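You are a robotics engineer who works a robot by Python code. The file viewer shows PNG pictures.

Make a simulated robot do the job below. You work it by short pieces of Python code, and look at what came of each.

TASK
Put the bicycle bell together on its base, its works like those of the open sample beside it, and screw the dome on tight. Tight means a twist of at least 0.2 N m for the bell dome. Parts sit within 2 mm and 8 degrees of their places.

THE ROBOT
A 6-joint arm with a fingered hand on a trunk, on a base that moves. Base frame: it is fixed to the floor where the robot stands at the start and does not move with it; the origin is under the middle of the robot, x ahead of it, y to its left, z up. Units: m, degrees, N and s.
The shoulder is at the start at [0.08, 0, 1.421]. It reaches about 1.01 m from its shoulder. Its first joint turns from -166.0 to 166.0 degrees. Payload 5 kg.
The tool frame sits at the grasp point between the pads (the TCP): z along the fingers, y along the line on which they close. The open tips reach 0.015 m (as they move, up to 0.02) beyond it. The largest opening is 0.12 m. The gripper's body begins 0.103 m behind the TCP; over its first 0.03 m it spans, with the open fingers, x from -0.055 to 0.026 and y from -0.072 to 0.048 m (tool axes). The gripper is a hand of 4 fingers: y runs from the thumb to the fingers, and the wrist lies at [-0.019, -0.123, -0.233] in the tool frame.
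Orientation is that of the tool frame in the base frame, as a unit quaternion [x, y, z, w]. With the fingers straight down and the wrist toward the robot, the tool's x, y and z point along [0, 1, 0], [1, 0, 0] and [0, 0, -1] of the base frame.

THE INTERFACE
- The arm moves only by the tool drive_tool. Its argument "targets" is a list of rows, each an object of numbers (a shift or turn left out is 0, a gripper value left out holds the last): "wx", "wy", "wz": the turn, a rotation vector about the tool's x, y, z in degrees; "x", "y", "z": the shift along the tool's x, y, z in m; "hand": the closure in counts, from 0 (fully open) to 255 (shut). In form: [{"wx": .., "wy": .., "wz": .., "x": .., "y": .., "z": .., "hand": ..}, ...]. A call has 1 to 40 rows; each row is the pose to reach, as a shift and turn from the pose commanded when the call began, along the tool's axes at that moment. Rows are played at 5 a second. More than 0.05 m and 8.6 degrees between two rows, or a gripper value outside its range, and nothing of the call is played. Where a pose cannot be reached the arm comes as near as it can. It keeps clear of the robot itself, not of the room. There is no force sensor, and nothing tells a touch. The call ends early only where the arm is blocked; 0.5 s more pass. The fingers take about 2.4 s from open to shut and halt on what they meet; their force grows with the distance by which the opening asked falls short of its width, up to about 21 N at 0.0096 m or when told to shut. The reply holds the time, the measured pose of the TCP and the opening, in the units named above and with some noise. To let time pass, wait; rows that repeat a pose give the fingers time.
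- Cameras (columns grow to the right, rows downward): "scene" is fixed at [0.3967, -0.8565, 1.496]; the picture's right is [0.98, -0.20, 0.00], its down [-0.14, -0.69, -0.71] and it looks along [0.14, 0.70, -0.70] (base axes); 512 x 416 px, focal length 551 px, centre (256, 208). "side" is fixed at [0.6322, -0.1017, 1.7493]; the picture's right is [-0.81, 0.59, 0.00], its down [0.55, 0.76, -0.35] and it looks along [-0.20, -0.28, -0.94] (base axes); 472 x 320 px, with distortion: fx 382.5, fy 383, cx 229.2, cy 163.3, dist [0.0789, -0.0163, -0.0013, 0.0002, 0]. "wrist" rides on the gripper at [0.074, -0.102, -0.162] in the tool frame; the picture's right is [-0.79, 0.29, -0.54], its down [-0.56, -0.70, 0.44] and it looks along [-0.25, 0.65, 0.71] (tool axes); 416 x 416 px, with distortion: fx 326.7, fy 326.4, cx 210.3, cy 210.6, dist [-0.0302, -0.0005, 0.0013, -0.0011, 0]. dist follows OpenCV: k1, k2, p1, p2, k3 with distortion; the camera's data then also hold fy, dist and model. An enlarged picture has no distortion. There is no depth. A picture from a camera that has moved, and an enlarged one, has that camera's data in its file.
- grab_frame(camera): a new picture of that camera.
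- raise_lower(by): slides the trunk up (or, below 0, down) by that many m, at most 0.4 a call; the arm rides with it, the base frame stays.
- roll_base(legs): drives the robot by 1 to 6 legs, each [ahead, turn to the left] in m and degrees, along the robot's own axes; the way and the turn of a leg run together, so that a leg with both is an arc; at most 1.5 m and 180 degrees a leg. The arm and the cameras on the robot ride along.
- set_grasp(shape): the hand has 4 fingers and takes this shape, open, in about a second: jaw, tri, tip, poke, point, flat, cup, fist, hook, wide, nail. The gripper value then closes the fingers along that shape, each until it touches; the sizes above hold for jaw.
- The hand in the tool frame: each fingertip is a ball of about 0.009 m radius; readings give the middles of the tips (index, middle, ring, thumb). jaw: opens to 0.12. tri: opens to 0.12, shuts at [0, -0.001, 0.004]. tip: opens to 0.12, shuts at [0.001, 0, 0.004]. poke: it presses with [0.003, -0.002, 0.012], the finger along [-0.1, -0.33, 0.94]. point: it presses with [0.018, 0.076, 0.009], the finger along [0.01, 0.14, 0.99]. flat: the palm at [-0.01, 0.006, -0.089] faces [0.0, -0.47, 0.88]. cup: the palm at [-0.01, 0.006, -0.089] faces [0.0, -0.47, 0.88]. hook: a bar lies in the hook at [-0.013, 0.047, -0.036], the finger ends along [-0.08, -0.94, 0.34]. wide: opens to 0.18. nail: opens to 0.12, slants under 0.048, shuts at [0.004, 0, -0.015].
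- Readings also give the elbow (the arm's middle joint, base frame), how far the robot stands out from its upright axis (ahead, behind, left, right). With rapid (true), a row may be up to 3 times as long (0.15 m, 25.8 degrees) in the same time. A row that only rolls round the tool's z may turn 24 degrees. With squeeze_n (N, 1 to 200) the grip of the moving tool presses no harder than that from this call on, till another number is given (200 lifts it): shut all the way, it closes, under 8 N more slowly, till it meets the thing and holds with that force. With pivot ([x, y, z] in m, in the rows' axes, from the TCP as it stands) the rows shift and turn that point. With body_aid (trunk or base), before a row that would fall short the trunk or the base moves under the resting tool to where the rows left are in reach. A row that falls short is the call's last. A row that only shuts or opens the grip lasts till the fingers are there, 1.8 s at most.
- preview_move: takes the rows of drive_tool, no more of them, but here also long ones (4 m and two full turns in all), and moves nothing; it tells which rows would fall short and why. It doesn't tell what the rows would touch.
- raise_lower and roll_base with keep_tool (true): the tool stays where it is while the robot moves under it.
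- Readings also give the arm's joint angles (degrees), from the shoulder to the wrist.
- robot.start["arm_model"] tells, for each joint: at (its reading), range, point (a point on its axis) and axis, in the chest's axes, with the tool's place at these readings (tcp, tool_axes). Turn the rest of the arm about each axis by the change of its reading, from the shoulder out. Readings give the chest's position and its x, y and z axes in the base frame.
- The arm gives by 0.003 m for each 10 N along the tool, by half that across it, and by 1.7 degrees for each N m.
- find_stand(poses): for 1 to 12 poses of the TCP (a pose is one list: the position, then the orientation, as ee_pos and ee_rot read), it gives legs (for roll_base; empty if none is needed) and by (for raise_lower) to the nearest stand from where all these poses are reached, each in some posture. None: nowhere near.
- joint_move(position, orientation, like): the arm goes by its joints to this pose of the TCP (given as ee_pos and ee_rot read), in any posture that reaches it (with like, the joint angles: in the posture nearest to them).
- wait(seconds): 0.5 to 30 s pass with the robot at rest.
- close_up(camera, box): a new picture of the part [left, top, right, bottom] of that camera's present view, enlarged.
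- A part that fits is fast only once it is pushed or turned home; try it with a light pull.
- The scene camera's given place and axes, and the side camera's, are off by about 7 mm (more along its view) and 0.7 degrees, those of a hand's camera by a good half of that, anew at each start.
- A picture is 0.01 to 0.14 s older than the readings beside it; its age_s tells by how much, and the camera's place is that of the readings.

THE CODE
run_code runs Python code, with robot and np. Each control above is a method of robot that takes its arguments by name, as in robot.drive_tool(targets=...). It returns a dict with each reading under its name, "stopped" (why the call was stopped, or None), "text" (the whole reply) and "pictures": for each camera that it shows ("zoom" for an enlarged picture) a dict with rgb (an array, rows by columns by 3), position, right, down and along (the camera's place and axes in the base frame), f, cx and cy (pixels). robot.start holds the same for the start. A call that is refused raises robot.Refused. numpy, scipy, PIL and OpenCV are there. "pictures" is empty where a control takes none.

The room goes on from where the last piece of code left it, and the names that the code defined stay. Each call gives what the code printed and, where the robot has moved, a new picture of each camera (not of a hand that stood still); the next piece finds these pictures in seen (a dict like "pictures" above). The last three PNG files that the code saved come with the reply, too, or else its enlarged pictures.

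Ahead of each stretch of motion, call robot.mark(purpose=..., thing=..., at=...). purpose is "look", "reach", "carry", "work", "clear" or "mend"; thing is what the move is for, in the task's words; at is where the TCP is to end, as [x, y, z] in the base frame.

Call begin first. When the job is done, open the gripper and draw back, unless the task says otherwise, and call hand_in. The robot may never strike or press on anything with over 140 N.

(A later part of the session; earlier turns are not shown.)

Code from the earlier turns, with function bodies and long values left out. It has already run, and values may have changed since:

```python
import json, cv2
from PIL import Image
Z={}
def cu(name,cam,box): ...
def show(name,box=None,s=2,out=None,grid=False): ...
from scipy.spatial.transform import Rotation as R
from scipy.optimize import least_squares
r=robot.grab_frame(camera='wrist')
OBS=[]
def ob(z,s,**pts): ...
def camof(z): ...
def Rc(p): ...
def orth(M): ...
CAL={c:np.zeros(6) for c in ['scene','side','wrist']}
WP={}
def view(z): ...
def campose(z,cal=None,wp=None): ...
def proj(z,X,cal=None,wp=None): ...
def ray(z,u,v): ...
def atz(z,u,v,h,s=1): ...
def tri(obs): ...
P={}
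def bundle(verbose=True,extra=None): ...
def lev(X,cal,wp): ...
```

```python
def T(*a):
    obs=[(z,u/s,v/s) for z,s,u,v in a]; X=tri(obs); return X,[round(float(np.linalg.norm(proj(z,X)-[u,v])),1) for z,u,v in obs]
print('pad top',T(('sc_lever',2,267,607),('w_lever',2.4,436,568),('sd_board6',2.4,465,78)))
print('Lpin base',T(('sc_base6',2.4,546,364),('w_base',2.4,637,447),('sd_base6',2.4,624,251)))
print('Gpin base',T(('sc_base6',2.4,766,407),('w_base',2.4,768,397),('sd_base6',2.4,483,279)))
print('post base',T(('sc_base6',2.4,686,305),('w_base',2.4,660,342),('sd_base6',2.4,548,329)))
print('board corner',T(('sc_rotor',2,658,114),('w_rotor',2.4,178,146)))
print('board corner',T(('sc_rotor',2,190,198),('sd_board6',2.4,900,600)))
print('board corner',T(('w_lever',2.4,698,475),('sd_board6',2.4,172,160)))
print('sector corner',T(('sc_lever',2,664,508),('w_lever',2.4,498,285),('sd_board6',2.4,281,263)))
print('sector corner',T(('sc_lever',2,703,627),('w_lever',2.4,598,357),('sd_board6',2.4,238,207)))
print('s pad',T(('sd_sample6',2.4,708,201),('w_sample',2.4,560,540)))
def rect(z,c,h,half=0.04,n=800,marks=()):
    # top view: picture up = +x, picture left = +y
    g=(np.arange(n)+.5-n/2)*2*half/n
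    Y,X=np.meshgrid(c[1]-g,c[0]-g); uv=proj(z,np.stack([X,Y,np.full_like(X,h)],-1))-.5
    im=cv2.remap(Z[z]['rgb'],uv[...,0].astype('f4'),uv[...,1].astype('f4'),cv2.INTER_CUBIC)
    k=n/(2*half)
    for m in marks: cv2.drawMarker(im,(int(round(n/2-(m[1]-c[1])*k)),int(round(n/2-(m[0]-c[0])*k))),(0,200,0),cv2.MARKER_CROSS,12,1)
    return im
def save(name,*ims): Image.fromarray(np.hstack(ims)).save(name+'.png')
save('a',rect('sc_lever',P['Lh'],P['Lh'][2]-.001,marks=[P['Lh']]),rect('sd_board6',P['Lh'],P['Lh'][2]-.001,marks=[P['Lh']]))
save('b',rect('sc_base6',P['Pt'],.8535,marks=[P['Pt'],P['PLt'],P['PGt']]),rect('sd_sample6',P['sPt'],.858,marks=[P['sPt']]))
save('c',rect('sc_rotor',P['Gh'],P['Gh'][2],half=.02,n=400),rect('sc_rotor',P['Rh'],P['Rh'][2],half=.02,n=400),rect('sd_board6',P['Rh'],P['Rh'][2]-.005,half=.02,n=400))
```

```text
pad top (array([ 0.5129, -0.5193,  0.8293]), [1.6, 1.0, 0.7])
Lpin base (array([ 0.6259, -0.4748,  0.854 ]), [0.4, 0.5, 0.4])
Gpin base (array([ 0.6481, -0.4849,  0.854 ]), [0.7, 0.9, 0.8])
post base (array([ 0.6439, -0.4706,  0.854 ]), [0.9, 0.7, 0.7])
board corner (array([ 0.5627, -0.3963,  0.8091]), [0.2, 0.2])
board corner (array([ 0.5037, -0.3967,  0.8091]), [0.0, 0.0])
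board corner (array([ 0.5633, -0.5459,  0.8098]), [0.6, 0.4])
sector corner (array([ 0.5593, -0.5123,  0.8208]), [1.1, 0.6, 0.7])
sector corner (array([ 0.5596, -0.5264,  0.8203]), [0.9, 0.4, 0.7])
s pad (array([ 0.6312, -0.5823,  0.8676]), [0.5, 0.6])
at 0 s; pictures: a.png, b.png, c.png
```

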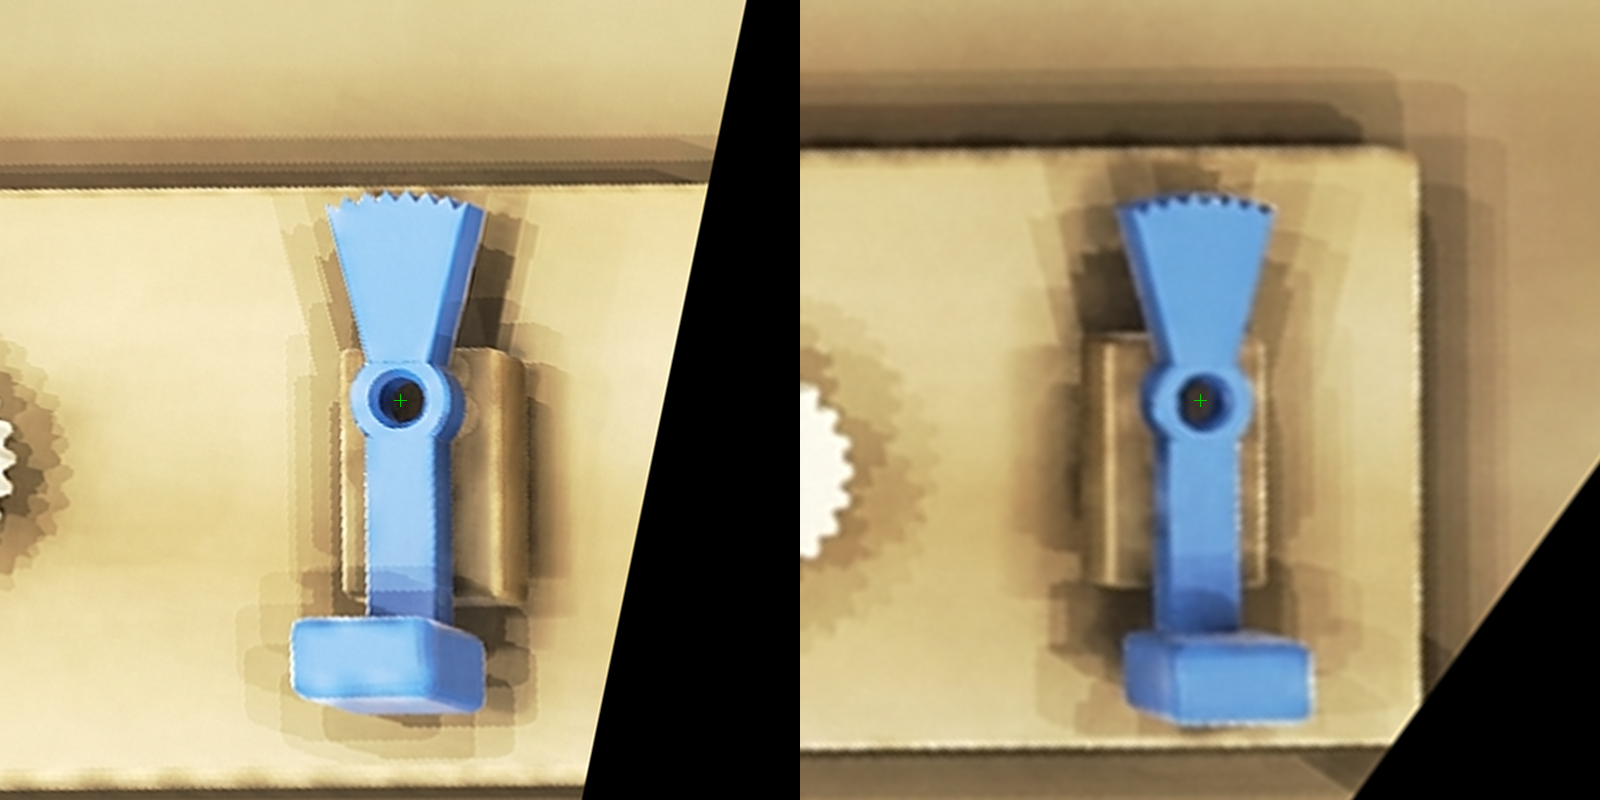

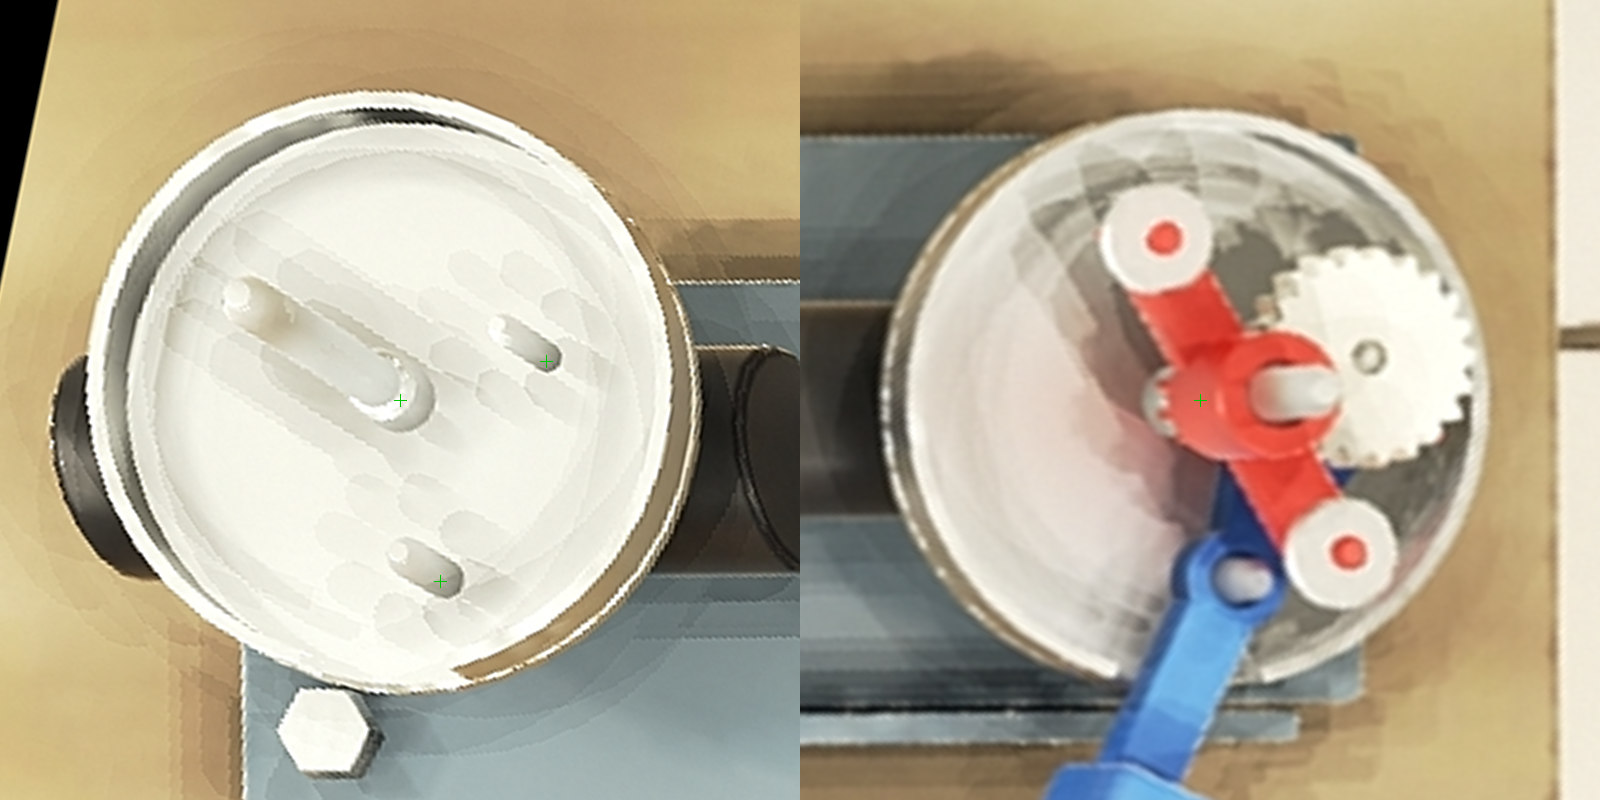

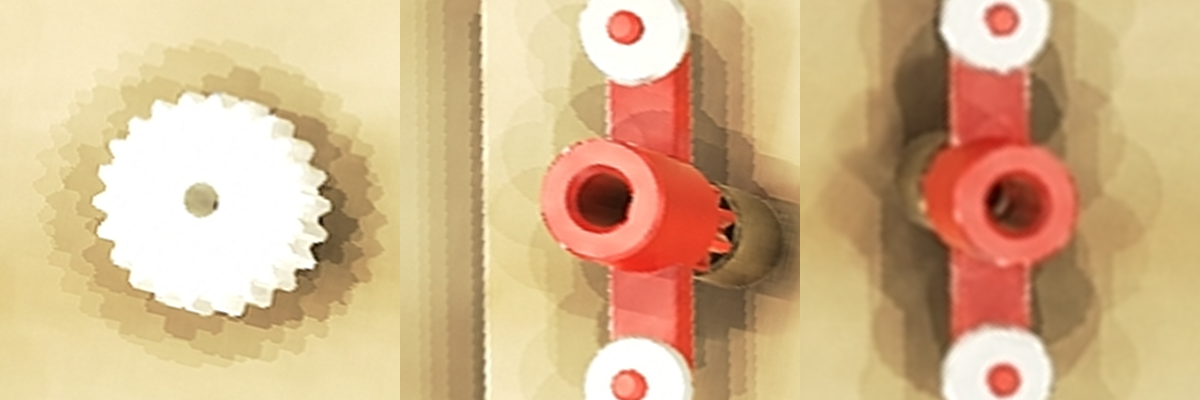

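```python
AM=robot.start['arm_model']
def Rt(yaw):
    a=np.radians(yaw); y=np.array([np.cos(a),np.sin(a),0]); z=np.array([0,0,-1.]); return np.array([np.cross(y,z),y,z]).T
def fk(q):
    Tm=np.eye(4); pts=[]
    for i in range(7):
        ax=np.array(AM['axis'][i]); pt=np.array(AM['point'][i]); pts.append(Tm[:3,:3]@pt+Tm[:3,3])
        if np.linalg.norm(ax)<.5: continue
        M=R.from_rotvec(ax/np.linalg.norm(ax)*np.radians(q[i]-AM['at'][i])).as_matrix()
        A=np.eye(4);A[:3,:3]=M;A[:3,3]=pt-M@pt; Tm=Tm@A
    return Tm[:3,:3]@np.array(AM['tcp'])+Tm[:3,3],Tm[:3,:3]@orth(np.array(AM['tool_axes']).T),pts
def ik(p,M,q0,chest=np.array([0.0008,0,1.4206])):
    idx=[0,1,3,4,5,6]
    def f(x):
        q=np.zeros(7);q[idx]=x; a,b,_=fk(q); return np.r_[a+chest-p,0.3*R.from_matrix(b@M.T).as_rotvec()]
    s=least_squares(f,np.array(q0)[idx]); q=np.zeros(7);q[idx]=s.x; return q,np.linalg.norm(s.fun)
q0=np.array(AM['at'])
for nm,p in [('base',[.644,-.47,.875]),('lever',[.513,-.519,.83]),('dome',[.58,-.2,.82])]:
    for sg in (-1,1):
        q=q0
        for yaw in np.arange(0,sg*200,sg*30):
            q,e=ik(np.array(p),Rt(yaw),q); print(nm,yaw,q.round(0),round(e,4),(fk(q)[2][3]+[0,0,1.42]).round(2))
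print(atz('sc_dome',523,440,.803,2))
```

```text
base 0 [ 48.  46.   0.  40.  30. -63. -56.] 0.0 [ 0.3  -0.24  1.17]
base -30 [ 44.  37.   0.  58.  10. -59. -16.] 0.0 [ 0.28 -0.19  1.12]
base -60 [ 38.  36.   0.  60. -15. -62.  26.] 0.0 [ 0.29 -0.16  1.11]
base -90 [ 33.  43.   0.  47. -32. -71.  63.] 0.0 [ 0.34 -0.16  1.15]
base -120 [ 30.  60.   0.  12. -38. -74. 101.] 0.0148 [ 0.4  -0.19  1.25]
base -150 [ 31.  62.   0.  12. -31. -86. 123.] 0.0593 [ 0.4  -0.19  1.26]
base -180 [ 33.  63.   0.  12. -20. -94. 147.] 0.096 [ 0.4  -0.21  1.27]
base 0 [ 48.  46.   0.  40.  30. -63. -56.] 0.0 [ 0.3  -0.24  1.17]
base 30 [ 49.  61.   0.  12.  39. -67. -93.] 0.0264 [ 0.32 -0.28  1.25]
base 60 [  48.   62.    0.   12.   35.  -79. -115.] 0.0696 [ 0.33 -0.28  1.27]
base 90 [  45.   64.    0.   12.   25.  -90. -138.] 0.1032 [ 0.35 -0.27  1.27]
base 120 [  41.   65.    0.   12.   11.  -97. -163.] 0.1206 [ 0.37 -0.25  1.28]
base 150 [  37.   64.    0.   12.   -5.  -98. -188.] 0.118 [ 0.39 -0.23  1.28]
base 180 [  33.   63.    0.   12.  -20.  -94. -213.] 0.096 [ 0.4  -0.21  1.27]
lever 0 [ 60.  39.   0.  47.  34. -69. -68.] 0.0 [ 0.22 -0.25  1.13]
lever -30 [ 56.  29.   0.  65.  18. -61. -31.] 0.0 [ 0.21 -0.19  1.08]
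lever -60 [ 50.  25.   0.  70.  -7. -59.  12.] 0.0 [ 0.21 -0.16  1.07]
lever -90 [ 44.  29.   0.  64. -28. -68.  51.] 0.0 [ 0.25 -0.16  1.08]
lever -120 [ 40.  40.   0.  45. -37. -80.  85.] 0.0 [ 0.3  -0.19  1.13]
lever -150 [ 40.  57.   0.  12. -35. -82. 119.] 0.0193 [ 0.36 -0.23  1.23]
lever -180 [ 42.  59.   0.  12. -24. -92. 140.] 0.0584 [ 0.35 -0.25  1.24]
lever 0 [ 60.  39.   0.  47.  34. -69. -68.] 0.0 [ 0.22 -0.25  1.13]
lever 30 [  61.   57.    0.   12.   39.  -71. -104.] 0.0169 [ 0.26 -0.31  1.23]
lever 60 [  58.   58.    0.   12.   32.  -83. -125.] 0.0565 [ 0.27 -0.31  1.24]
lever 90 [  55.   60.    0.   12.   20.  -92. -148.] 0.084 [ 0.29 -0.3   1.25]
lever 120 [  50.   60.    0.   12.    6.  -97. -171.] 0.0942 [ 0.32 -0.29  1.25]
lever 150 [  46.   60.    0.   12.  -10.  -97. -196.] 0.085 [ 0.34 -0.27  1.25]
lever 180 [  42.   59.    0.   12.  -24.  -92. -220.] 0.0584 [ 0.35 -0.25  1.24]
dome 0 [ 30.   8.   0.  94.  19. -70. -32.] 0.0 [ 0.16 -0.05  1.02]
dome -30 [ 22.   5.   0.  97.  -5. -66.   8.] 0.0 [ 0.15 -0.03  1.02]
dome -60 [ 14.   8.   0.  94. -27. -76.  47.] 0.0 [ 0.17 -0.02  1.02]
dome -90 [  9.  15.   0.  84. -36. -92.  77.] 0.0 [ 0.22 -0.02  1.04]
dome -120 [   9.   25.    0.   69.  -36. -106.  105.] 0.0 [ 0.29 -0.03  1.07]
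dome -150 [  12.   36.    0.   50.  -26. -113.  134.] 0.0 [ 0.35 -0.05  1.11]
dome -180 [  16.   48.    0.   27.  -10. -110.  163.] 0.0 [ 0.4  -0.09  1.18]
dome 0 [ 30.   8.   0.  94.  19. -70. -32.] 0.0 [ 0.16 -0.05  1.02]
dome 30 [ 35.  16.   0.  83.  33. -82. -64.] 0.0 [ 0.2  -0.08  1.04]
dome 60 [ 35.  26.   0.  68.  37. -96. -92.] 0.0 [ 0.25 -0.12  1.07]
dome 90 [  32.   37.    0.   49.   32. -105. -119.] 0.0 [ 0.31 -0.15  1.12]
dome 120 [  27.   49.    0.   25.   20. -105. -147.] 0.0 [ 0.38 -0.15  1.18]
dome 150 [  22.   56.    0.   12.    5. -103. -172.] 0.0049 [ 0.41 -0.13  1.22]
dome 180 [  16.   62.    0.   -3.  -10.  -95. -194.] 0.0 [ 0.44 -0.1   1.26]
[ 0.6183 -0.1426  0.803 ]
at 0 s; pictures: none, as the robot has not moved
```

```python
for dz in (-.1,-.15,-.2,-.25):
  ch=np.array([0.0008,0,1.4206+dz])
  for nm,p in [('base',[.644,-.47,.875])]:
    for sg in (-1,1):
        q=q0
        for yaw in np.arange(-40,-40+sg*140,sg*30):
            q,e=ik(np.array(p),Rt(yaw),q,ch); print(dz,nm,yaw,q.round(0),round(e,4),(fk(q)[2][3]+ch).round(2))
print(atz('sd_board6',880,320,.8,2.4))
```

```text
-0.1 base -40 [ 42.  38.   0.  73.   1. -74.  -2.] 0.0 [ 0.29 -0.19  1.02]
-0.1 base -70 [ 36.  39.   0.  71. -20. -79.  33.] 0.0 [ 0.31 -0.17  1.03]
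-0.1 base -100 [ 31.  47.   0.  56. -34. -88.  65.] 0.0 [ 0.36 -0.17  1.07]
-0.1 base -130 [ 30.  68.   0.  12. -36. -88. 104.] 0.0036 [ 0.42 -0.2   1.21]
-0.1 base -160 [ 31.  69.   0.  12. -29. -98. 128.] 0.0485 [ 0.42 -0.21  1.21]
-0.1 base -40 [ 42.  38.   0.  73.   1. -74.  -2.] 0.0 [ 0.29 -0.19  1.02]
-0.1 base -10 [ 47.  43.   0.  64.  22. -76. -36.] 0.0 [ 0.29 -0.22  1.05]
-0.1 base 20 [ 49.  55.   0.  39.  35. -81. -71.] 0.0 [ 0.31 -0.27  1.12]
-0.1 base 50 [  49.   69.    0.   12.   36.  -84. -103.] 0.0308 [ 0.34 -0.3   1.21]
-0.1 base 80 [  47.   70.    0.   12.   29.  -95. -127.] 0.0704 [ 0.35 -0.29  1.22]
-0.15 base -40 [ 42.  40.   0.  78.   1. -81.  -1.] 0.0 [ 0.3  -0.19  0.98]
-0.15 base -70 [ 36.  41.   0.  75. -20. -85.  30.] 0.0 [ 0.32 -0.17  0.99]
-0.15 base -100 [ 31.  48.   0.  61. -34. -94.  61.] 0.0 [ 0.36 -0.17  1.03]
-0.15 base -130 [ 30.  64.   0.  29. -37. -98.  96.] 0.0 [ 0.41 -0.19  1.13]
-0.15 base -160 [  31.   73.    0.   12.  -29. -103.  126.] 0.0397 [ 0.42 -0.21  1.19]
-0.15 base -40 [ 42.  40.   0.  78.   1. -81.  -1.] 0.0 [ 0.3  -0.19  0.98]
-0.15 base -10 [ 47.  45.   0.  69.  21. -83. -34.] 0.0 [ 0.3  -0.23  1.01]
-0.15 base 20 [ 49.  56.   0.  47.  34. -88. -66.] 0.0 [ 0.31 -0.27  1.07]
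-0.15 base 50 [  49.   72.    0.   12.   36.  -88. -101.] 0.0217 [ 0.34 -0.3   1.19]
-0.15 base 80 [  47.   74.    0.   12.   30. -100. -125.] 0.0621 [ 0.36 -0.29  1.19]
-0.2 base -40 [ 42.  43.   0.  81.   1. -87.  -1.] 0.0 [ 0.31 -0.2   0.95]
-0.2 base -70 [ 36.  44.   0.  78. -20. -91.  28.] 0.0 [ 0.33 -0.18  0.96]
-0.2 base -100 [ 31.  51.   0.  65. -35. -99.  58.] 0.0 [ 0.37 -0.18  0.99]
-0.2 base -130 [  30.   65.    0.   37.  -38. -105.   91.] 0.0 [ 0.41 -0.19  1.08]
-0.2 base -160 [  31.   77.    0.   12.  -30. -107.  124.] 0.0333 [ 0.43 -0.21  1.16]
-0.2 base -40 [ 42.  43.   0.  81.   1. -87.  -1.] 0.0 [ 0.31 -0.2   0.95]
-0.2 base -10 [ 47.  48.   0.  72.  21. -88. -31.] 0.0 [ 0.3  -0.24  0.97]
-0.2 base 20 [ 49.  58.   0.  51.  34. -93. -63.] 0.0 [ 0.32 -0.28  1.03]
-0.2 base 50 [ 49.  76.   0.  12.  36. -92. -99.] 0.0151 [ 0.35 -0.31  1.16]
-0.2 base 80 [  47.   77.    0.   12.   30. -103. -123.] 0.056 [ 0.36 -0.3   1.17]
-0.25 base -40 [ 42.  47.   0.  82.   1. -93.  -1.] 0.0 [ 0.32 -0.22  0.92]
-0.25 base -70 [ 36.  48.   0.  80. -20. -96.  26.] 0.0 [ 0.35 -0.19  0.93]
-0.25 base -100 [  31.   54.    0.   67.  -35. -103.   55.] 0.0 [ 0.38 -0.18  0.96]
-0.25 base -130 [  30.   67.    0.   41.  -39. -110.   87.] 0.0 [ 0.42 -0.19  1.04]
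-0.25 base -160 [  31.   80.    0.   12.  -31. -110.  122.] 0.0292 [ 0.43 -0.21  1.14]
-0.25 base -40 [ 42.  47.   0.  82.   1. -93.  -1.] 0.0 [ 0.32 -0.22  0.92]
-0.25 base -10 [ 47.  51.   0.  74.  21. -94. -29.] 0.0 [ 0.31 -0.25  0.94]
-0.25 base 20 [ 49.  60.   0.  54.  35. -98. -59.] 0.0 [ 0.32 -0.28  1.  ]
-0.25 base 50 [ 49.  80.   0.  12.  37. -96. -96.] 0.0108 [ 0.35 -0.31  1.14]
-0.25 base 80 [  47.   81.    0.   12.   31. -107. -121.] 0.0523 [ 0.36 -0.3   1.14]
[ 0.4744 -0.4464  0.8   ]
at 0 s; pictures: none, as the robot has not moved
```

```python
from scipy.spatial.transform import Slerp
ST={'r':robot.start}; LOG=[]
def pose(r=None):
    r=r or ST['r']; return np.array(r['ee_pos']),R.from_quat(r['ee_rot']).as_matrix()
def yawof(M): return np.degrees(np.arctan2(M[1,1],M[0,1]))
def rep(r,full=False):
    ST['r']=r; LOG.append({k:v for k,v in r.items() if k!='pictures'}); p,M=pose()
    print('t',r['clock'],'p',p,'yaw %.2f'%yawof(M),'zaxis',M[:,2],'open',r['opening'],'stopped',r['stopped'],'q',r['joint angles'])
    if full or r['stopped']: print(r['text'])
    return r
def rows_for(path,hands=None):
    p0,M0=pose(); rows=[]
    for i,(p,M) in enumerate(path):
        d=M0.T@(p-p0); w=np.degrees(R.from_matrix(M0.T@M).as_rotvec())
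        row=dict(x=float(d[0]),y=float(d[1]),z=float(d[2]),wx=float(w[0]),wy=float(w[1]),wz=float(w[2]))
        if hands is not None and hands[i] is not None: row['hand']=float(hands[i])
        rows.append(row)
    return rows
def ease(n): 
    t=np.arange(1,n+1)/n; return 0.5*t+0.5*(3*t*t-2*t**3)
def plan(p1,M1,via=(),step=0.035,astep=6.5,nmin=2,rot_span=(0,1)):
    p0,M0=pose(); pts=np.array([p0,*via,p1],float)
    # round the corners
    for _ in range(3):
        if len(pts)>2:
            new=[pts[0]]
            for i in range(len(pts)-1):
                a,b=pts[i],pts[i+1]
                if i>0: new.append(.75*a+.25*b)
                if i<len(pts)-2: new.append(.25*a+.75*b)
            pts=np.array(new+[pts[-1]])
    L=np.r_[0,np.cumsum(np.linalg.norm(np.diff(pts,axis=0),axis=1))]
    w=R.from_matrix(M0.T@M1).as_rotvec(); a,b=rot_span
    n=max(nmin,int(np.ceil(L[-1]/step)),int(np.ceil(np.degrees(np.linalg.norm(w))/astep/(b-a))))
    out=[]
    for s in ease(n):
        p=np.array([np.interp(s*L[-1],L,pts[:,k]) for k in range(3)])
        out.append((p,M0@R.from_rotvec(w*np.clip((s-a)/(b-a),0,1)).as_matrix()))
    return out
def go(p1,M1=None,hand=None,preview=False,squeeze=None,**kw):
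    if M1 is None: M1=pose()[1]
    path=plan(np.array(p1,float),M1,**kw); rows=rows_for(path,[hand]*len(path))
    if preview: print(robot.preview_move(targets=rows)['text']); return
    a={} if squeeze is None else dict(squeeze_n=squeeze)
    return rep(robot.drive_tool(targets=rows,**a))
def cnt(o): return round(255*(1-o/0.12))
go([.513,-.519,1.075],Rt(-90),preview=True)
for yaw,p in [(-45,[.41,-.517,1.065]),(-90,[.513,-.519,1.075]),(-90,[.513,-.519,1.05])]: print(ik(np.array(p),Rt(yaw),q0))
```

```text
every row is in reach
fingertips at the last pose, as now bent (base frame): [[0.521, -0.587, 1.072], [0.499, -0.588, 1.071], [0.477, -0.588, 1.076], [0.512, -0.45, 1.074]]
(array([ 62.7627,  29.2058,   0.    , 105.9685,  10.726 , -99.3601, -12.5842]), np.float64(2.0720995549479275e-08))
(array([  43.8408,   38.3648,    0.    ,   90.3781,  -26.1498, -100.0724,   34.8482]), np.float64(2.2532602826864993e-11))
(array([ 43.8406,  36.5365,   0.    ,  89.0668, -25.9399, -97.2516,  36.2426]), np.float64(1.0944697603266007e-11))
at 0 s; pictures: scene, wrist, side
```

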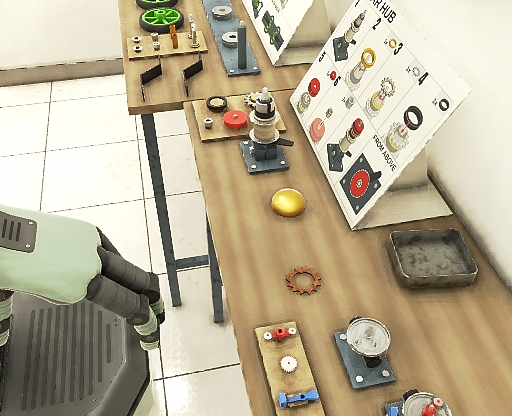

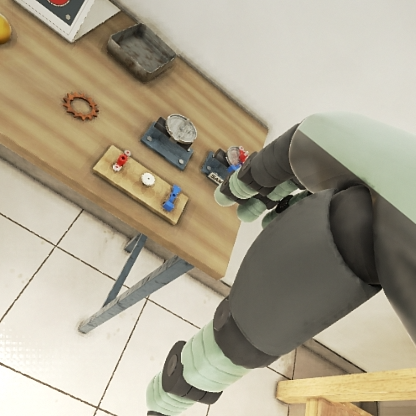

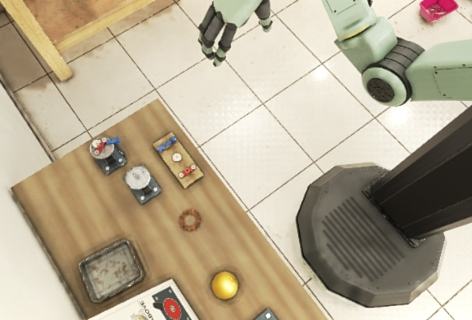

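```python
robot.mark(purpose='reach',thing='bell lever',at=[.513,-.519,.828])
rep(robot.set_grasp(shape='tip'),True)
r=go([.513,-.519,1.056],Rt(-90),hand=cnt(.034)); print(r['text'])
```

```text
t 0.9 p [ 0.3    -0.5155  1.056 ] yaw -0.16 zaxis [ 0.0014 -0.0014 -1.    ] open 0.1159 stopped None q [79.8, 33.4, 0.0, 96.2, 41.0, -115.2, -56.9]
clock: 0.9
ee_pos: [0.3, -0.5155, 1.056]
ee_rot: [0.708, 0.706, 0.0, 0.001]
opening: 0.1159
shape: tip
fingertips: [[0.0004, 0.0634, 0.0047], [-0.0112, -0.0038, -0.0493], [-0.033, -0.0079, -0.063], [0.0003, -0.0693, 0.0027]]
joint angles: [79.8, 33.4, 0.0, 96.2, 41.0, -115.2, -56.9]
elbow: [0.1269, -0.2526, 1.1035]
trunk travel left (down, up): [-0.7, 0.14]
robot x, y, heading: [0.0027, -0.0022, 0.1]
stands out: [0.376, 0.296, 0.338, 0.591]
chest position: [0.0007, -0.0, 1.4206]
chest axes: [[1.0, 0.0, 0.0], [0.0, 1.0, 0.0002], [0.0, -0.0002, 1.0]]
t 4.1 p [ 0.5133 -0.5183  1.0576] yaw -90.00 zaxis [ 0.002 -0.004 -1.   ] open 0.0344 stopped None q [43.7, 36.9, 0.0, 89.7, -26.1, -98.1, 36.0]
clock: 4.1
ee_pos: [0.5133, -0.5183, 1.0576]
ee_rot: [1.0, 0.0, 0.001, 0.002]
opening: 0.0344
shape: tip
fingertips: [[0.0017, 0.0246, 0.0047], [-0.0107, -0.0041, -0.0552], [-0.0338, -0.0087, -0.0646], [0.0005, -0.0267, 0.0031]]
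joint angles: [43.7, 36.9, 0.0, 89.7, -26.1, -98.1, 36.0]
elbow: [0.2819, -0.1903, 1.1195]
joints allow a turn about the tool's z of: [50.0, -140.0]
trunk travel left (down, up): [-0.7, 0.14]
robot x, y, heading: [0.0027, -0.0022, 0.1]
stands out: [0.604, 0.296, 0.338, 0.574]
chest position: [0.0012, 0.0001, 1.4206]
chest axes: [[1.0, 0.0, -0.0004], [0.0, 1.0, 0.0001], [0.0004, -0.0001, 1.0]]
at 4 s; pictures: scene, wrist, side
```

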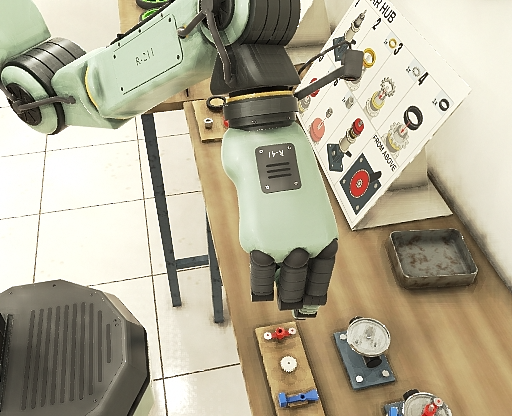

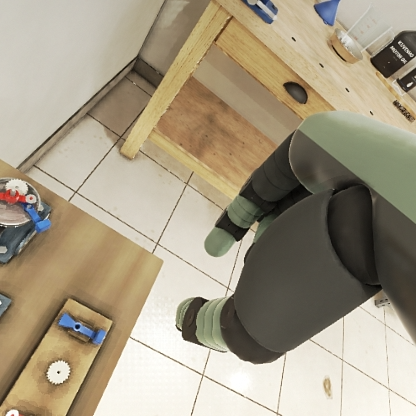

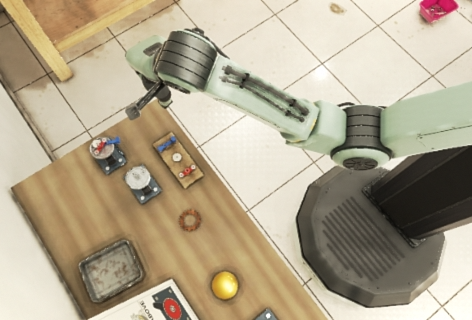

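```python
VP={'w':pose(robot.start),'w1':pose()}
cu('w1_board','wrist',[35,305,125,395])
cu('w1_sample','wrist',[0,170,70,240])
cu('w1_tips','wrist',[160,215,290,345])
for n in ['w1_board','w1_sample','w1_tips']: show(n,s=2.4)
print({k:(proj('w1_board',P[k])*2.4).round() for k in ['Lh','Gh']},{k:(proj('w1_sample',P[k])*2.4).round() for k in ['sPt','sRB']})
```

```text
{'Lh': array([458., 217.]), 'Gh': array([252., 712.])} {'sPt': array([176., 266.]), 'sRB': array([-123.,  302.])}
at 4 s; pictures: w1_board_v.png, w1_sample_v.png, w1_tips_v.png
```

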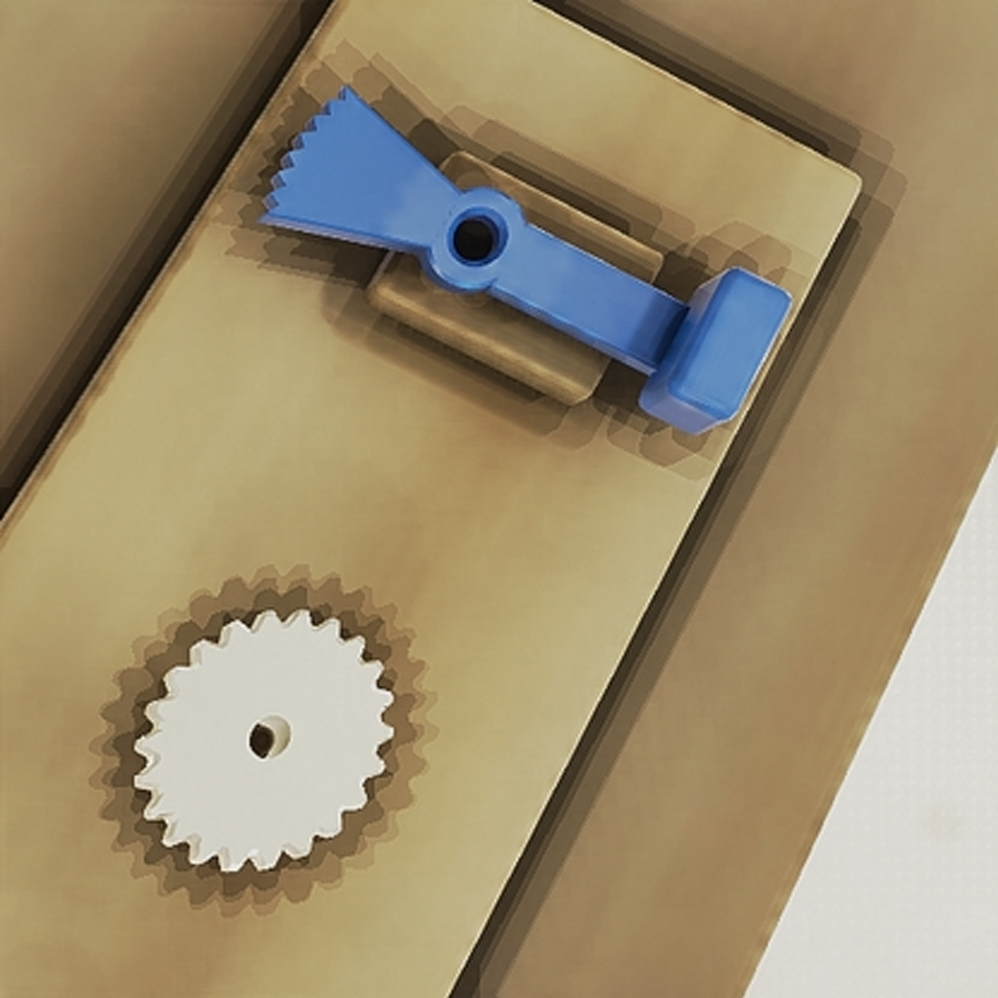

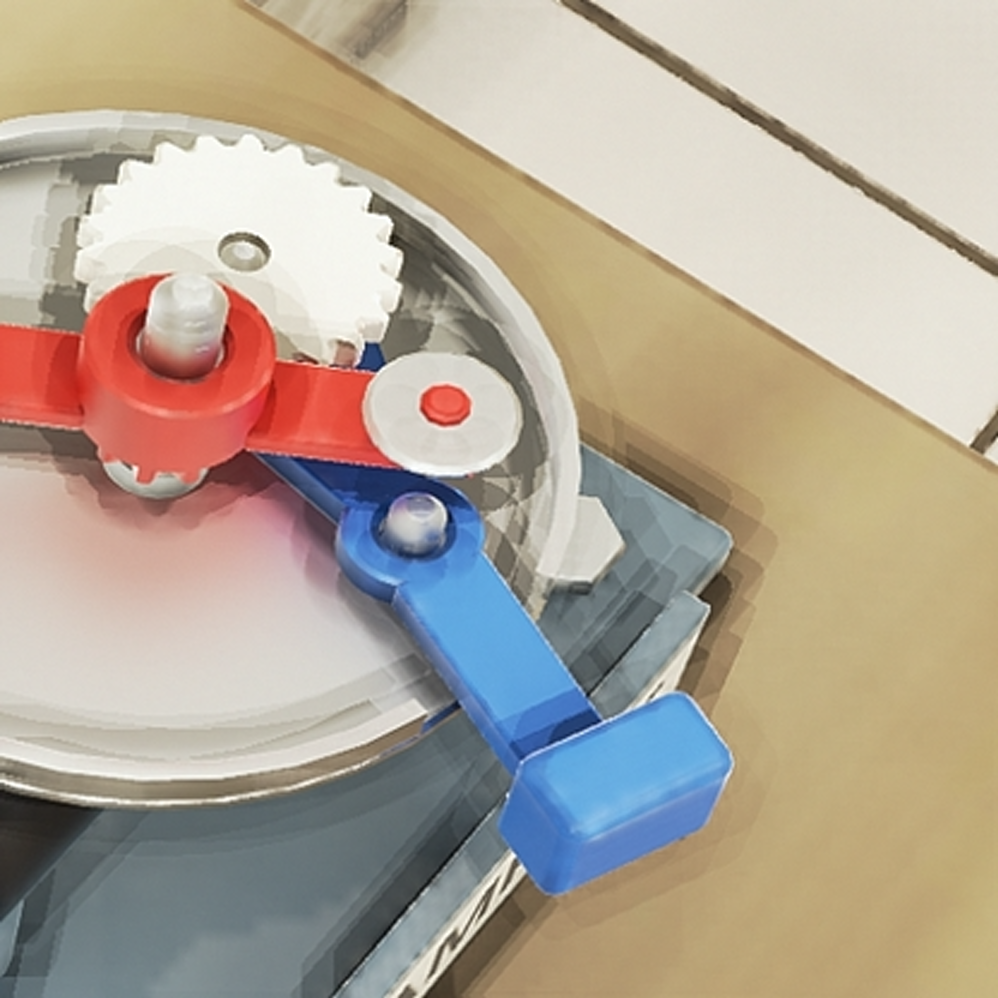

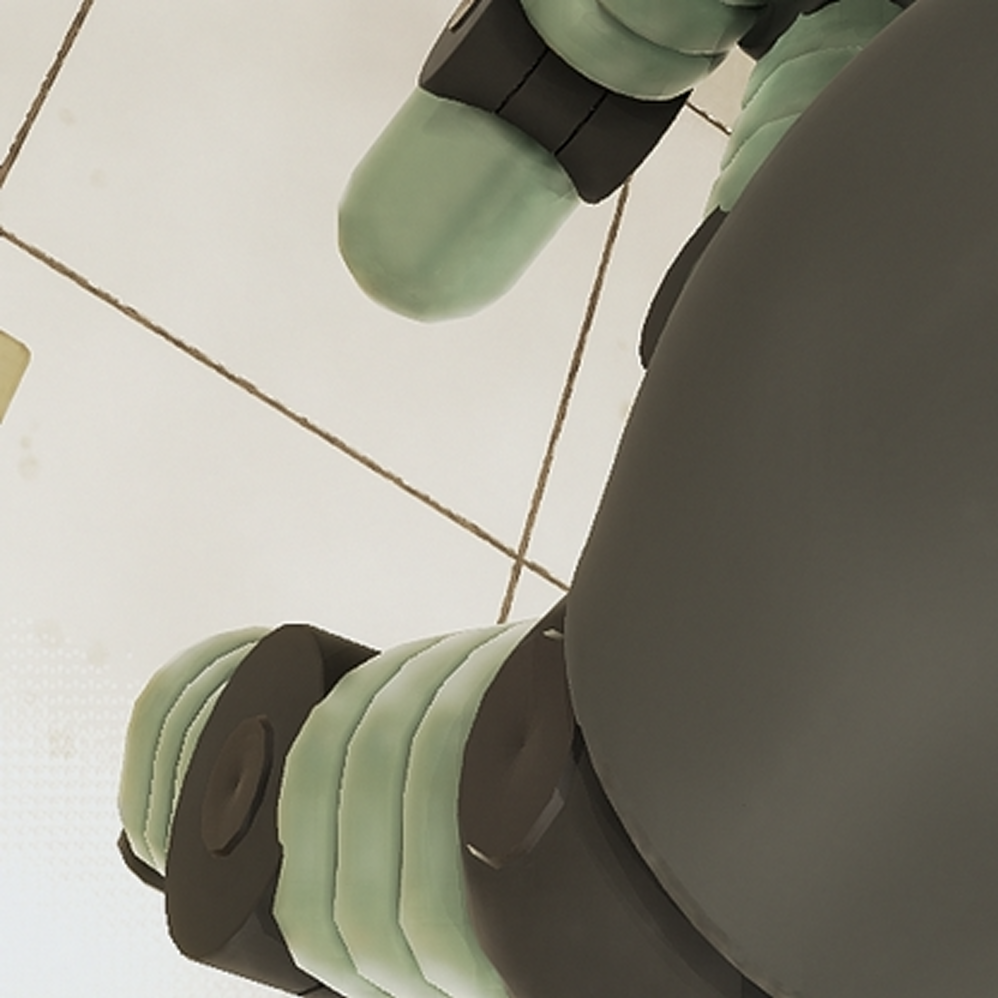

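```python
ob('w1_board',2.4,Lh=(479,235),Gh=(270,736),pad=(735,345))
ob('w1_sample',2.4,sPt=(191,291),sRA=(447,402),sGh=(244,251),sLt=(421,508),spad=(625,768))
ob('sc_lever',2,pad=(267,607)); ob('sd_board6',2.4,pad=(465,78))
ob('sd_sample6',2.4,spad=(707,203))
bundle(extra=lev)
r=rep(robot.raise_lower(by=-0.17),True)
```

```text
scene [ 6.297  -7.0762  8.8353] [ 1.1578  0.4579 -0.0025]
side [-0.0122  1.0883  1.1007] [ 0.0485 -0.0851  0.0014]
wrist [ 0.0821  1.498  -0.7776] [-0.2293  0.136  -0.0759]
w [-0.0358 -0.0139  0.0596] [-0.0265 -0.0059  0.0282]
w1 [-0.0006 -0.0147 -0.0672] [ 0.0114 -0.0164 -0.0344]
Gh [ 0.5323 -0.4703  0.829 ] [1.1 1.2 3.5] [0.2, 0.5, 0.3, 0.4, 0.3, 0.3]
Lh [ 0.5388 -0.518   0.8238] [1.1 1.  3.5] [0.5, 1.1, 0.3, 0.8]
PGt [ 0.6457 -0.4837  0.8645] [1.7 1.3 3.4] [0.5, 0.1, 0.4]
PLt [ 0.6238 -0.4731  0.863 ] [1.6 1.3 3.3] [0.6, 0.7, 0.6]
Pt [ 0.6418 -0.4691  0.8824] [1.7 1.3 3.3] [0.2, 0.3, 0.5]
RA [ 0.5138 -0.4225  0.8311] [1.1 1.4 3.4] [0.2, 0.2, 0.3]
RB [ 0.5497 -0.4222  0.8312] [1.3 1.4 3.5] [0.3, 0.2, 0.2]
Rh [ 0.5317 -0.4223  0.8348] [1.2 1.4 3.4] [0.4, 0.3, 0.3]
b1 [ 0.6225 -0.4356  0.8128] [1.7 1.5 3.6] [0.2, 0.1, 0.0, 0.2]
b2 [ 0.6234 -0.5033  0.8127] [1.6 1.2 3.6] [0.2, 0.2]
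pad [ 0.5114 -0.5179  0.8321] [1.  0.9 3.5] [0.1, 0.3, 0.8]
s1 [ 0.6536 -0.5549  0.8128] [1.7 1.1 3.6] [0.4, 0.4, 0.2]
sGh [ 0.6766 -0.6019  0.8665] [1.8 1.5 3.8] [0.2, 0.1]
sLt [ 0.6545 -0.5913  0.8662] [1.7 1.5 4. ] [0.1, 0.1]
sPt [ 0.673  -0.5884  0.8824] [1.8 1.1 3.3] [0.6, 0.2, 0.3, 0.4]
sRA [ 0.6572 -0.5969  0.8721] [1.7 1.5 3.9] [0.2, 0.1]
sRB [ 0.6882 -0.5795  0.871 ] [1.9 1.2 3.4] [0.2, 0.3, 0.0]
spad [ 0.6297 -0.5772  0.8755] [1.5 1.6 4.3] [0.4, 0.9]
t 6.7 p [ 0.5138 -0.518   0.8884] yaw -89.66 zaxis [ 0.002 -0.002 -1.   ] open 0.0344 stopped None q [43.6, 36.7, 0.0, 89.8, -26.1, -97.9, 35.9]
clock: 6.7
ee_pos: [0.5138, -0.518, 0.8884]
ee_rot: [1.0, 0.003, 0.001, 0.001]
opening: 0.0344
shape: tip
fingertips: [[0.0017, 0.0246, 0.0047], [-0.0107, -0.0041, -0.0552], [-0.0338, -0.0087, -0.0646], [0.0005, -0.0267, 0.0031]]
joint angles: [43.6, 36.7, 0.0, 89.8, -26.1, -97.9, 35.9]
elbow: [0.2816, -0.189, 0.9478]
trunk travel left (down, up): [-0.53, 0.31]
robot x, y, heading: [0.0027, -0.0022, 0.1]
stands out: [0.603, 0.296, 0.338, 0.574]
chest position: [-0.0, 0.0001, 1.2518]
chest axes: [[1.0, 0.0, 0.0001], [0.0, 1.0, 0.0001], [-0.0001, -0.0001, 1.0]]
at 7 s; pictures: scene, wrist, side
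```

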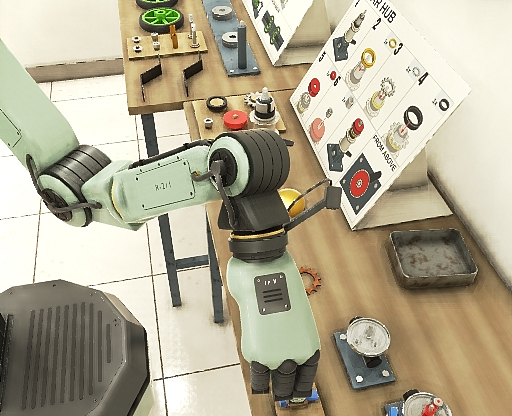

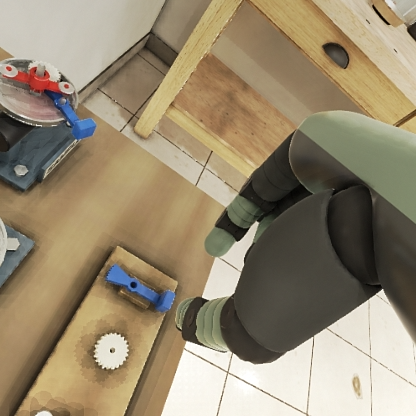

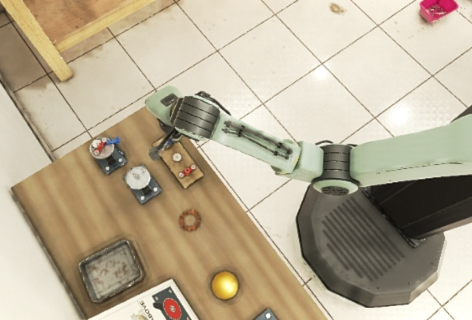

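```python
VP['w2']=pose()
cu('w2_board','wrist',[75,255,195,375])
cu('w2_sample','wrist',[0,50,105,155])
cu('sc_h2','scene',[255,347,340,416])
cu('sd_h2','side',[130,110,208,163])
for n in ['w2_board','w2_sample']: show(n,s=2.4)
show('sc_h2')
print({k:(proj('w2_board',P[k])*2.4).round() for k in ['Lh','Gh','pad']},{k:(proj('w2_sample',P[k])*2.4).round() for k in ['sPt','sRB','sRA','sGh','sLt']})
```

```text
{'Lh': array([494., 215.]), 'Gh': array([318., 757.]), 'pad': array([786., 343.])} {'sPt': array([407., 112.]), 'sRB': array([ 98., 141.]), 'sRA': array([645., 314.]), 'sGh': array([438., 172.]), 'sLt': array([616., 426.])}
at 7 s; pictures: w2_board_v.png, w2_sample_v.png, sc_h2_v.png
```

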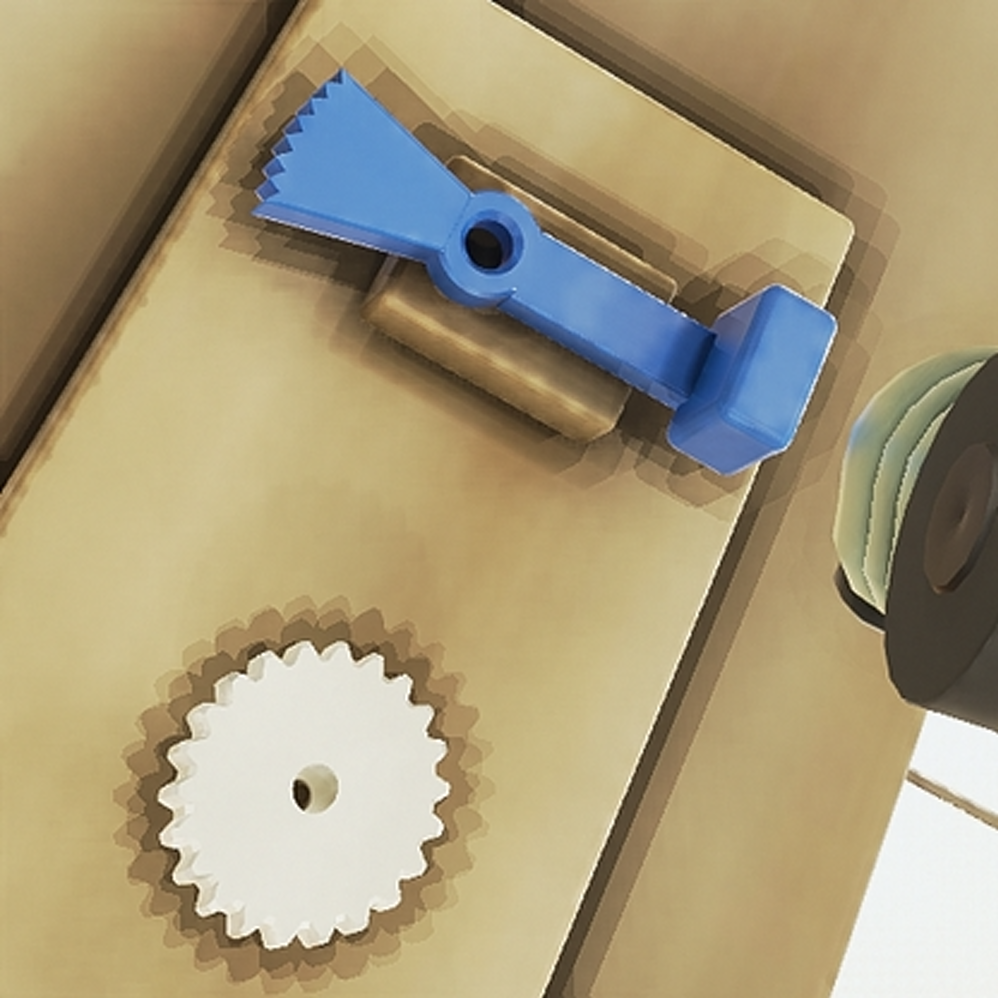

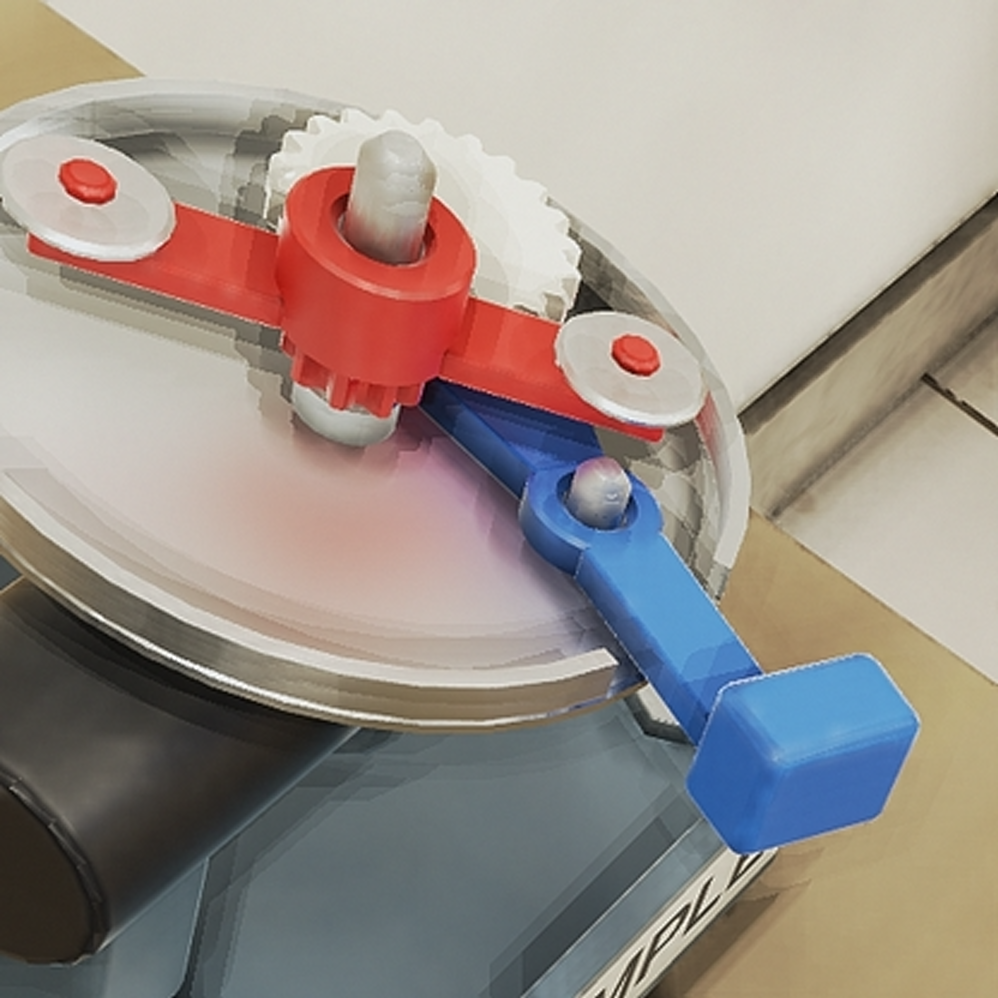

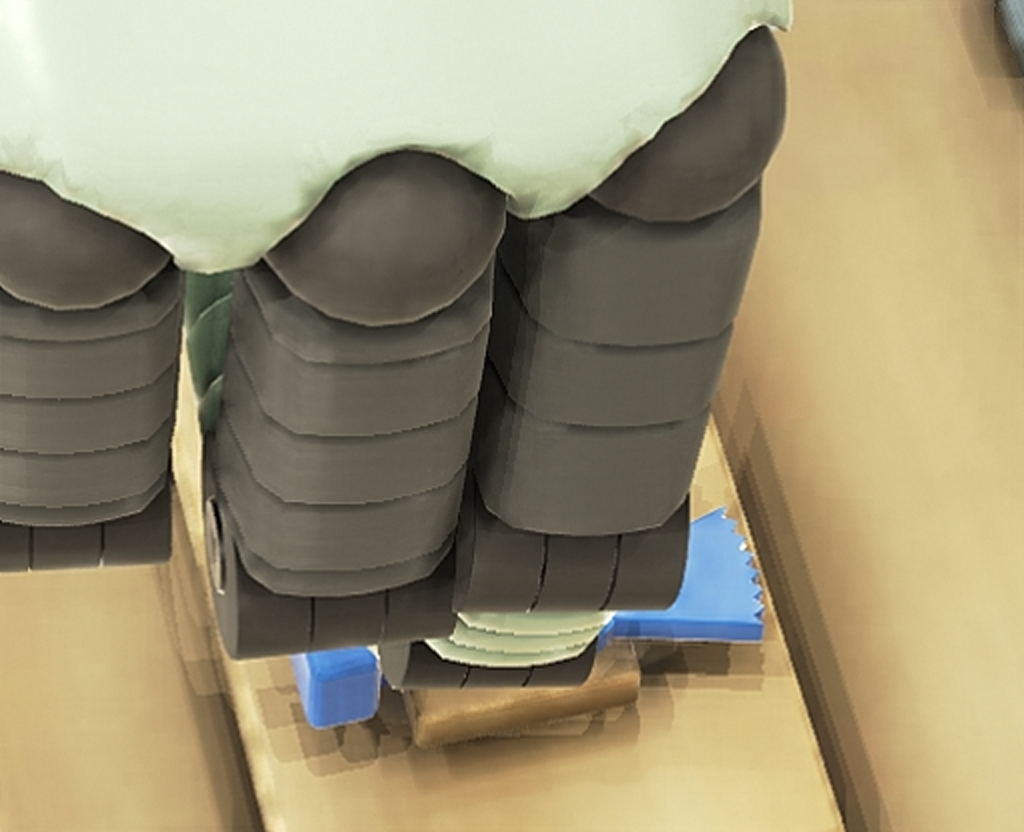

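```python
ob('w2_board',2.4,Lh=(491,241),Gh=(315,788),pad=(778,366))
ob('w2_sample',2.4,sPt=(396,148),sRA=(637,352),sRB=(88,177),sLt=(603,468),spad=(818,709))
bundle(extra=lev)
def tipsw(r=None):
    r=r or ST['r']; p,M=pose(r); return p+np.array(r['fingertips'])@M.T
def overlay(z,s=2.4,pts=(),balls=(),circles=(),out=None,box=None):
    im=cv2.resize(Z[z]['rgb'],None,fx=s,fy=s,interpolation=cv2.INTER_CUBIC)
    for X in pts:
        u=proj(z,X)*s; cv2.drawMarker(im,(int(u[0]),int(u[1])),(255,0,255),cv2.MARKER_CROSS,12,1)
    for X in balls:
        u=proj(z,X)*s; pos,M=campose(z); rr=Z[z]['f']*s*.009/((X-pos)@M[:,2]); cv2.circle(im,(int(u[0]),int(u[1])),int(rr),(255,0,0),1,cv2.LINE_AA)
    for c,rad in circles:
        a=np.linspace(0,2*np.pi,90); u=(proj(z,np.array(c)+rad*np.c_[np.cos(a),np.sin(a),0*a])*s-.5)
        cv2.polylines(im,[(u*16).round().astype(np.int32)],True,(0,160,0),1,cv2.LINE_AA,4)
    if box: im=im[box[1]:box[3],box[0]:box[2]]
    Image.fromarray(im).save((out or z+'_o')+'.png'); return im
cu('w2_tips','wrist',[160,215,290,345])
overlay('w2_tips',balls=tipsw()[[0,3]]); overlay('sd_h2',balls=tipsw()[[0,3]])
```

```text
scene [ 8.3416 -8.0508  7.4526] [1.1159 0.3199 0.0606]
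side [ 0.3194  3.1021 -3.0967] [ 0.0296 -0.0305 -0.1493]
wrist [-1.5424  0.6184 -1.3881] [-0.3447  0.0911 -0.1704]
w [-0.0632  0.0022  0.0973] [-0.0181 -0.0158  0.0393]
w1 [-0.1591  0.2281 -0.213 ] [ 0.0963  0.0378 -0.0079]
w2 [ 0.1772 -0.2809  0.092 ] [-0.0532 -0.0449 -0.0345]
Gh [ 0.5329 -0.4686  0.8262] [0.8 0.8 2.7] [0.4, 0.5, 0.4, 0.5, 0.1, 0.5, 0.8]
Lh [ 0.5395 -0.5167  0.8209] [0.7 0.8 2.7] [0.7, 1.2, 0.3, 0.4, 0.5]
PGt [ 0.6472 -0.482   0.8615] [1.  1.1 2.7] [0.5, 0.1, 0.4]
PLt [ 0.6251 -0.4714  0.8601] [0.9 1.  2.7] [0.7, 0.7, 0.7]
Pt [ 0.6433 -0.4674  0.8796] [1.  1.1 2.7] [0.4, 0.3, 0.5]
RA [ 0.5143 -0.4207  0.8284] [0.9 0.9 2.7] [0.2, 0.2, 0.3]
RB [ 0.5504 -0.4202  0.8284] [1.  0.9 2.7] [0.2, 0.2, 0.2]
Rh [ 0.5323 -0.4204  0.832 ] [0.9 0.9 2.7] [0.5, 0.4, 0.4]
b1 [ 0.6237 -0.4337  0.8095] [1.  1.1 2.8] [0.1, 0.2, 0.2, 0.3]
b2 [ 0.6246 -0.5018  0.8095] [0.9 1.  2.8] [0.1, 0.2]
pad [ 0.5121 -0.5166  0.8292] [0.7 0.7 2.7] [0.5, 0.8, 0.7, 0.9]
s1 [ 0.6552 -0.5537  0.8095] [0.9 1.1 2.8] [0.3, 0.4, 0.4]
sGh [ 0.6786 -0.6015  0.8623] [1.  1.4 3.2] [0.2, 0.1]
sLt [ 0.6565 -0.5913  0.8611] [0.9 1.1 2.7] [0.5, 0.3, 0.5]
sPt [ 0.6748 -0.5874  0.8795] [0.9 1.1 2.7] [0.6, 0.4, 0.2, 0.4, 0.3]
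sRA [ 0.6589 -0.5965  0.8682] [0.9 1.1 2.7] [0.4, 0.4, 0.6]
sRB [ 0.6901 -0.5784  0.868 ] [1.  1.1 2.7] [0.1, 0.5, 0.1, 0.1]
spad [ 0.6319 -0.5793  0.866 ] [0.8 1.  2.7] [0.3, 2.1, 0.2]
at 7 s; pictures: w2_tips_o.png, sd_h2_o.png
```

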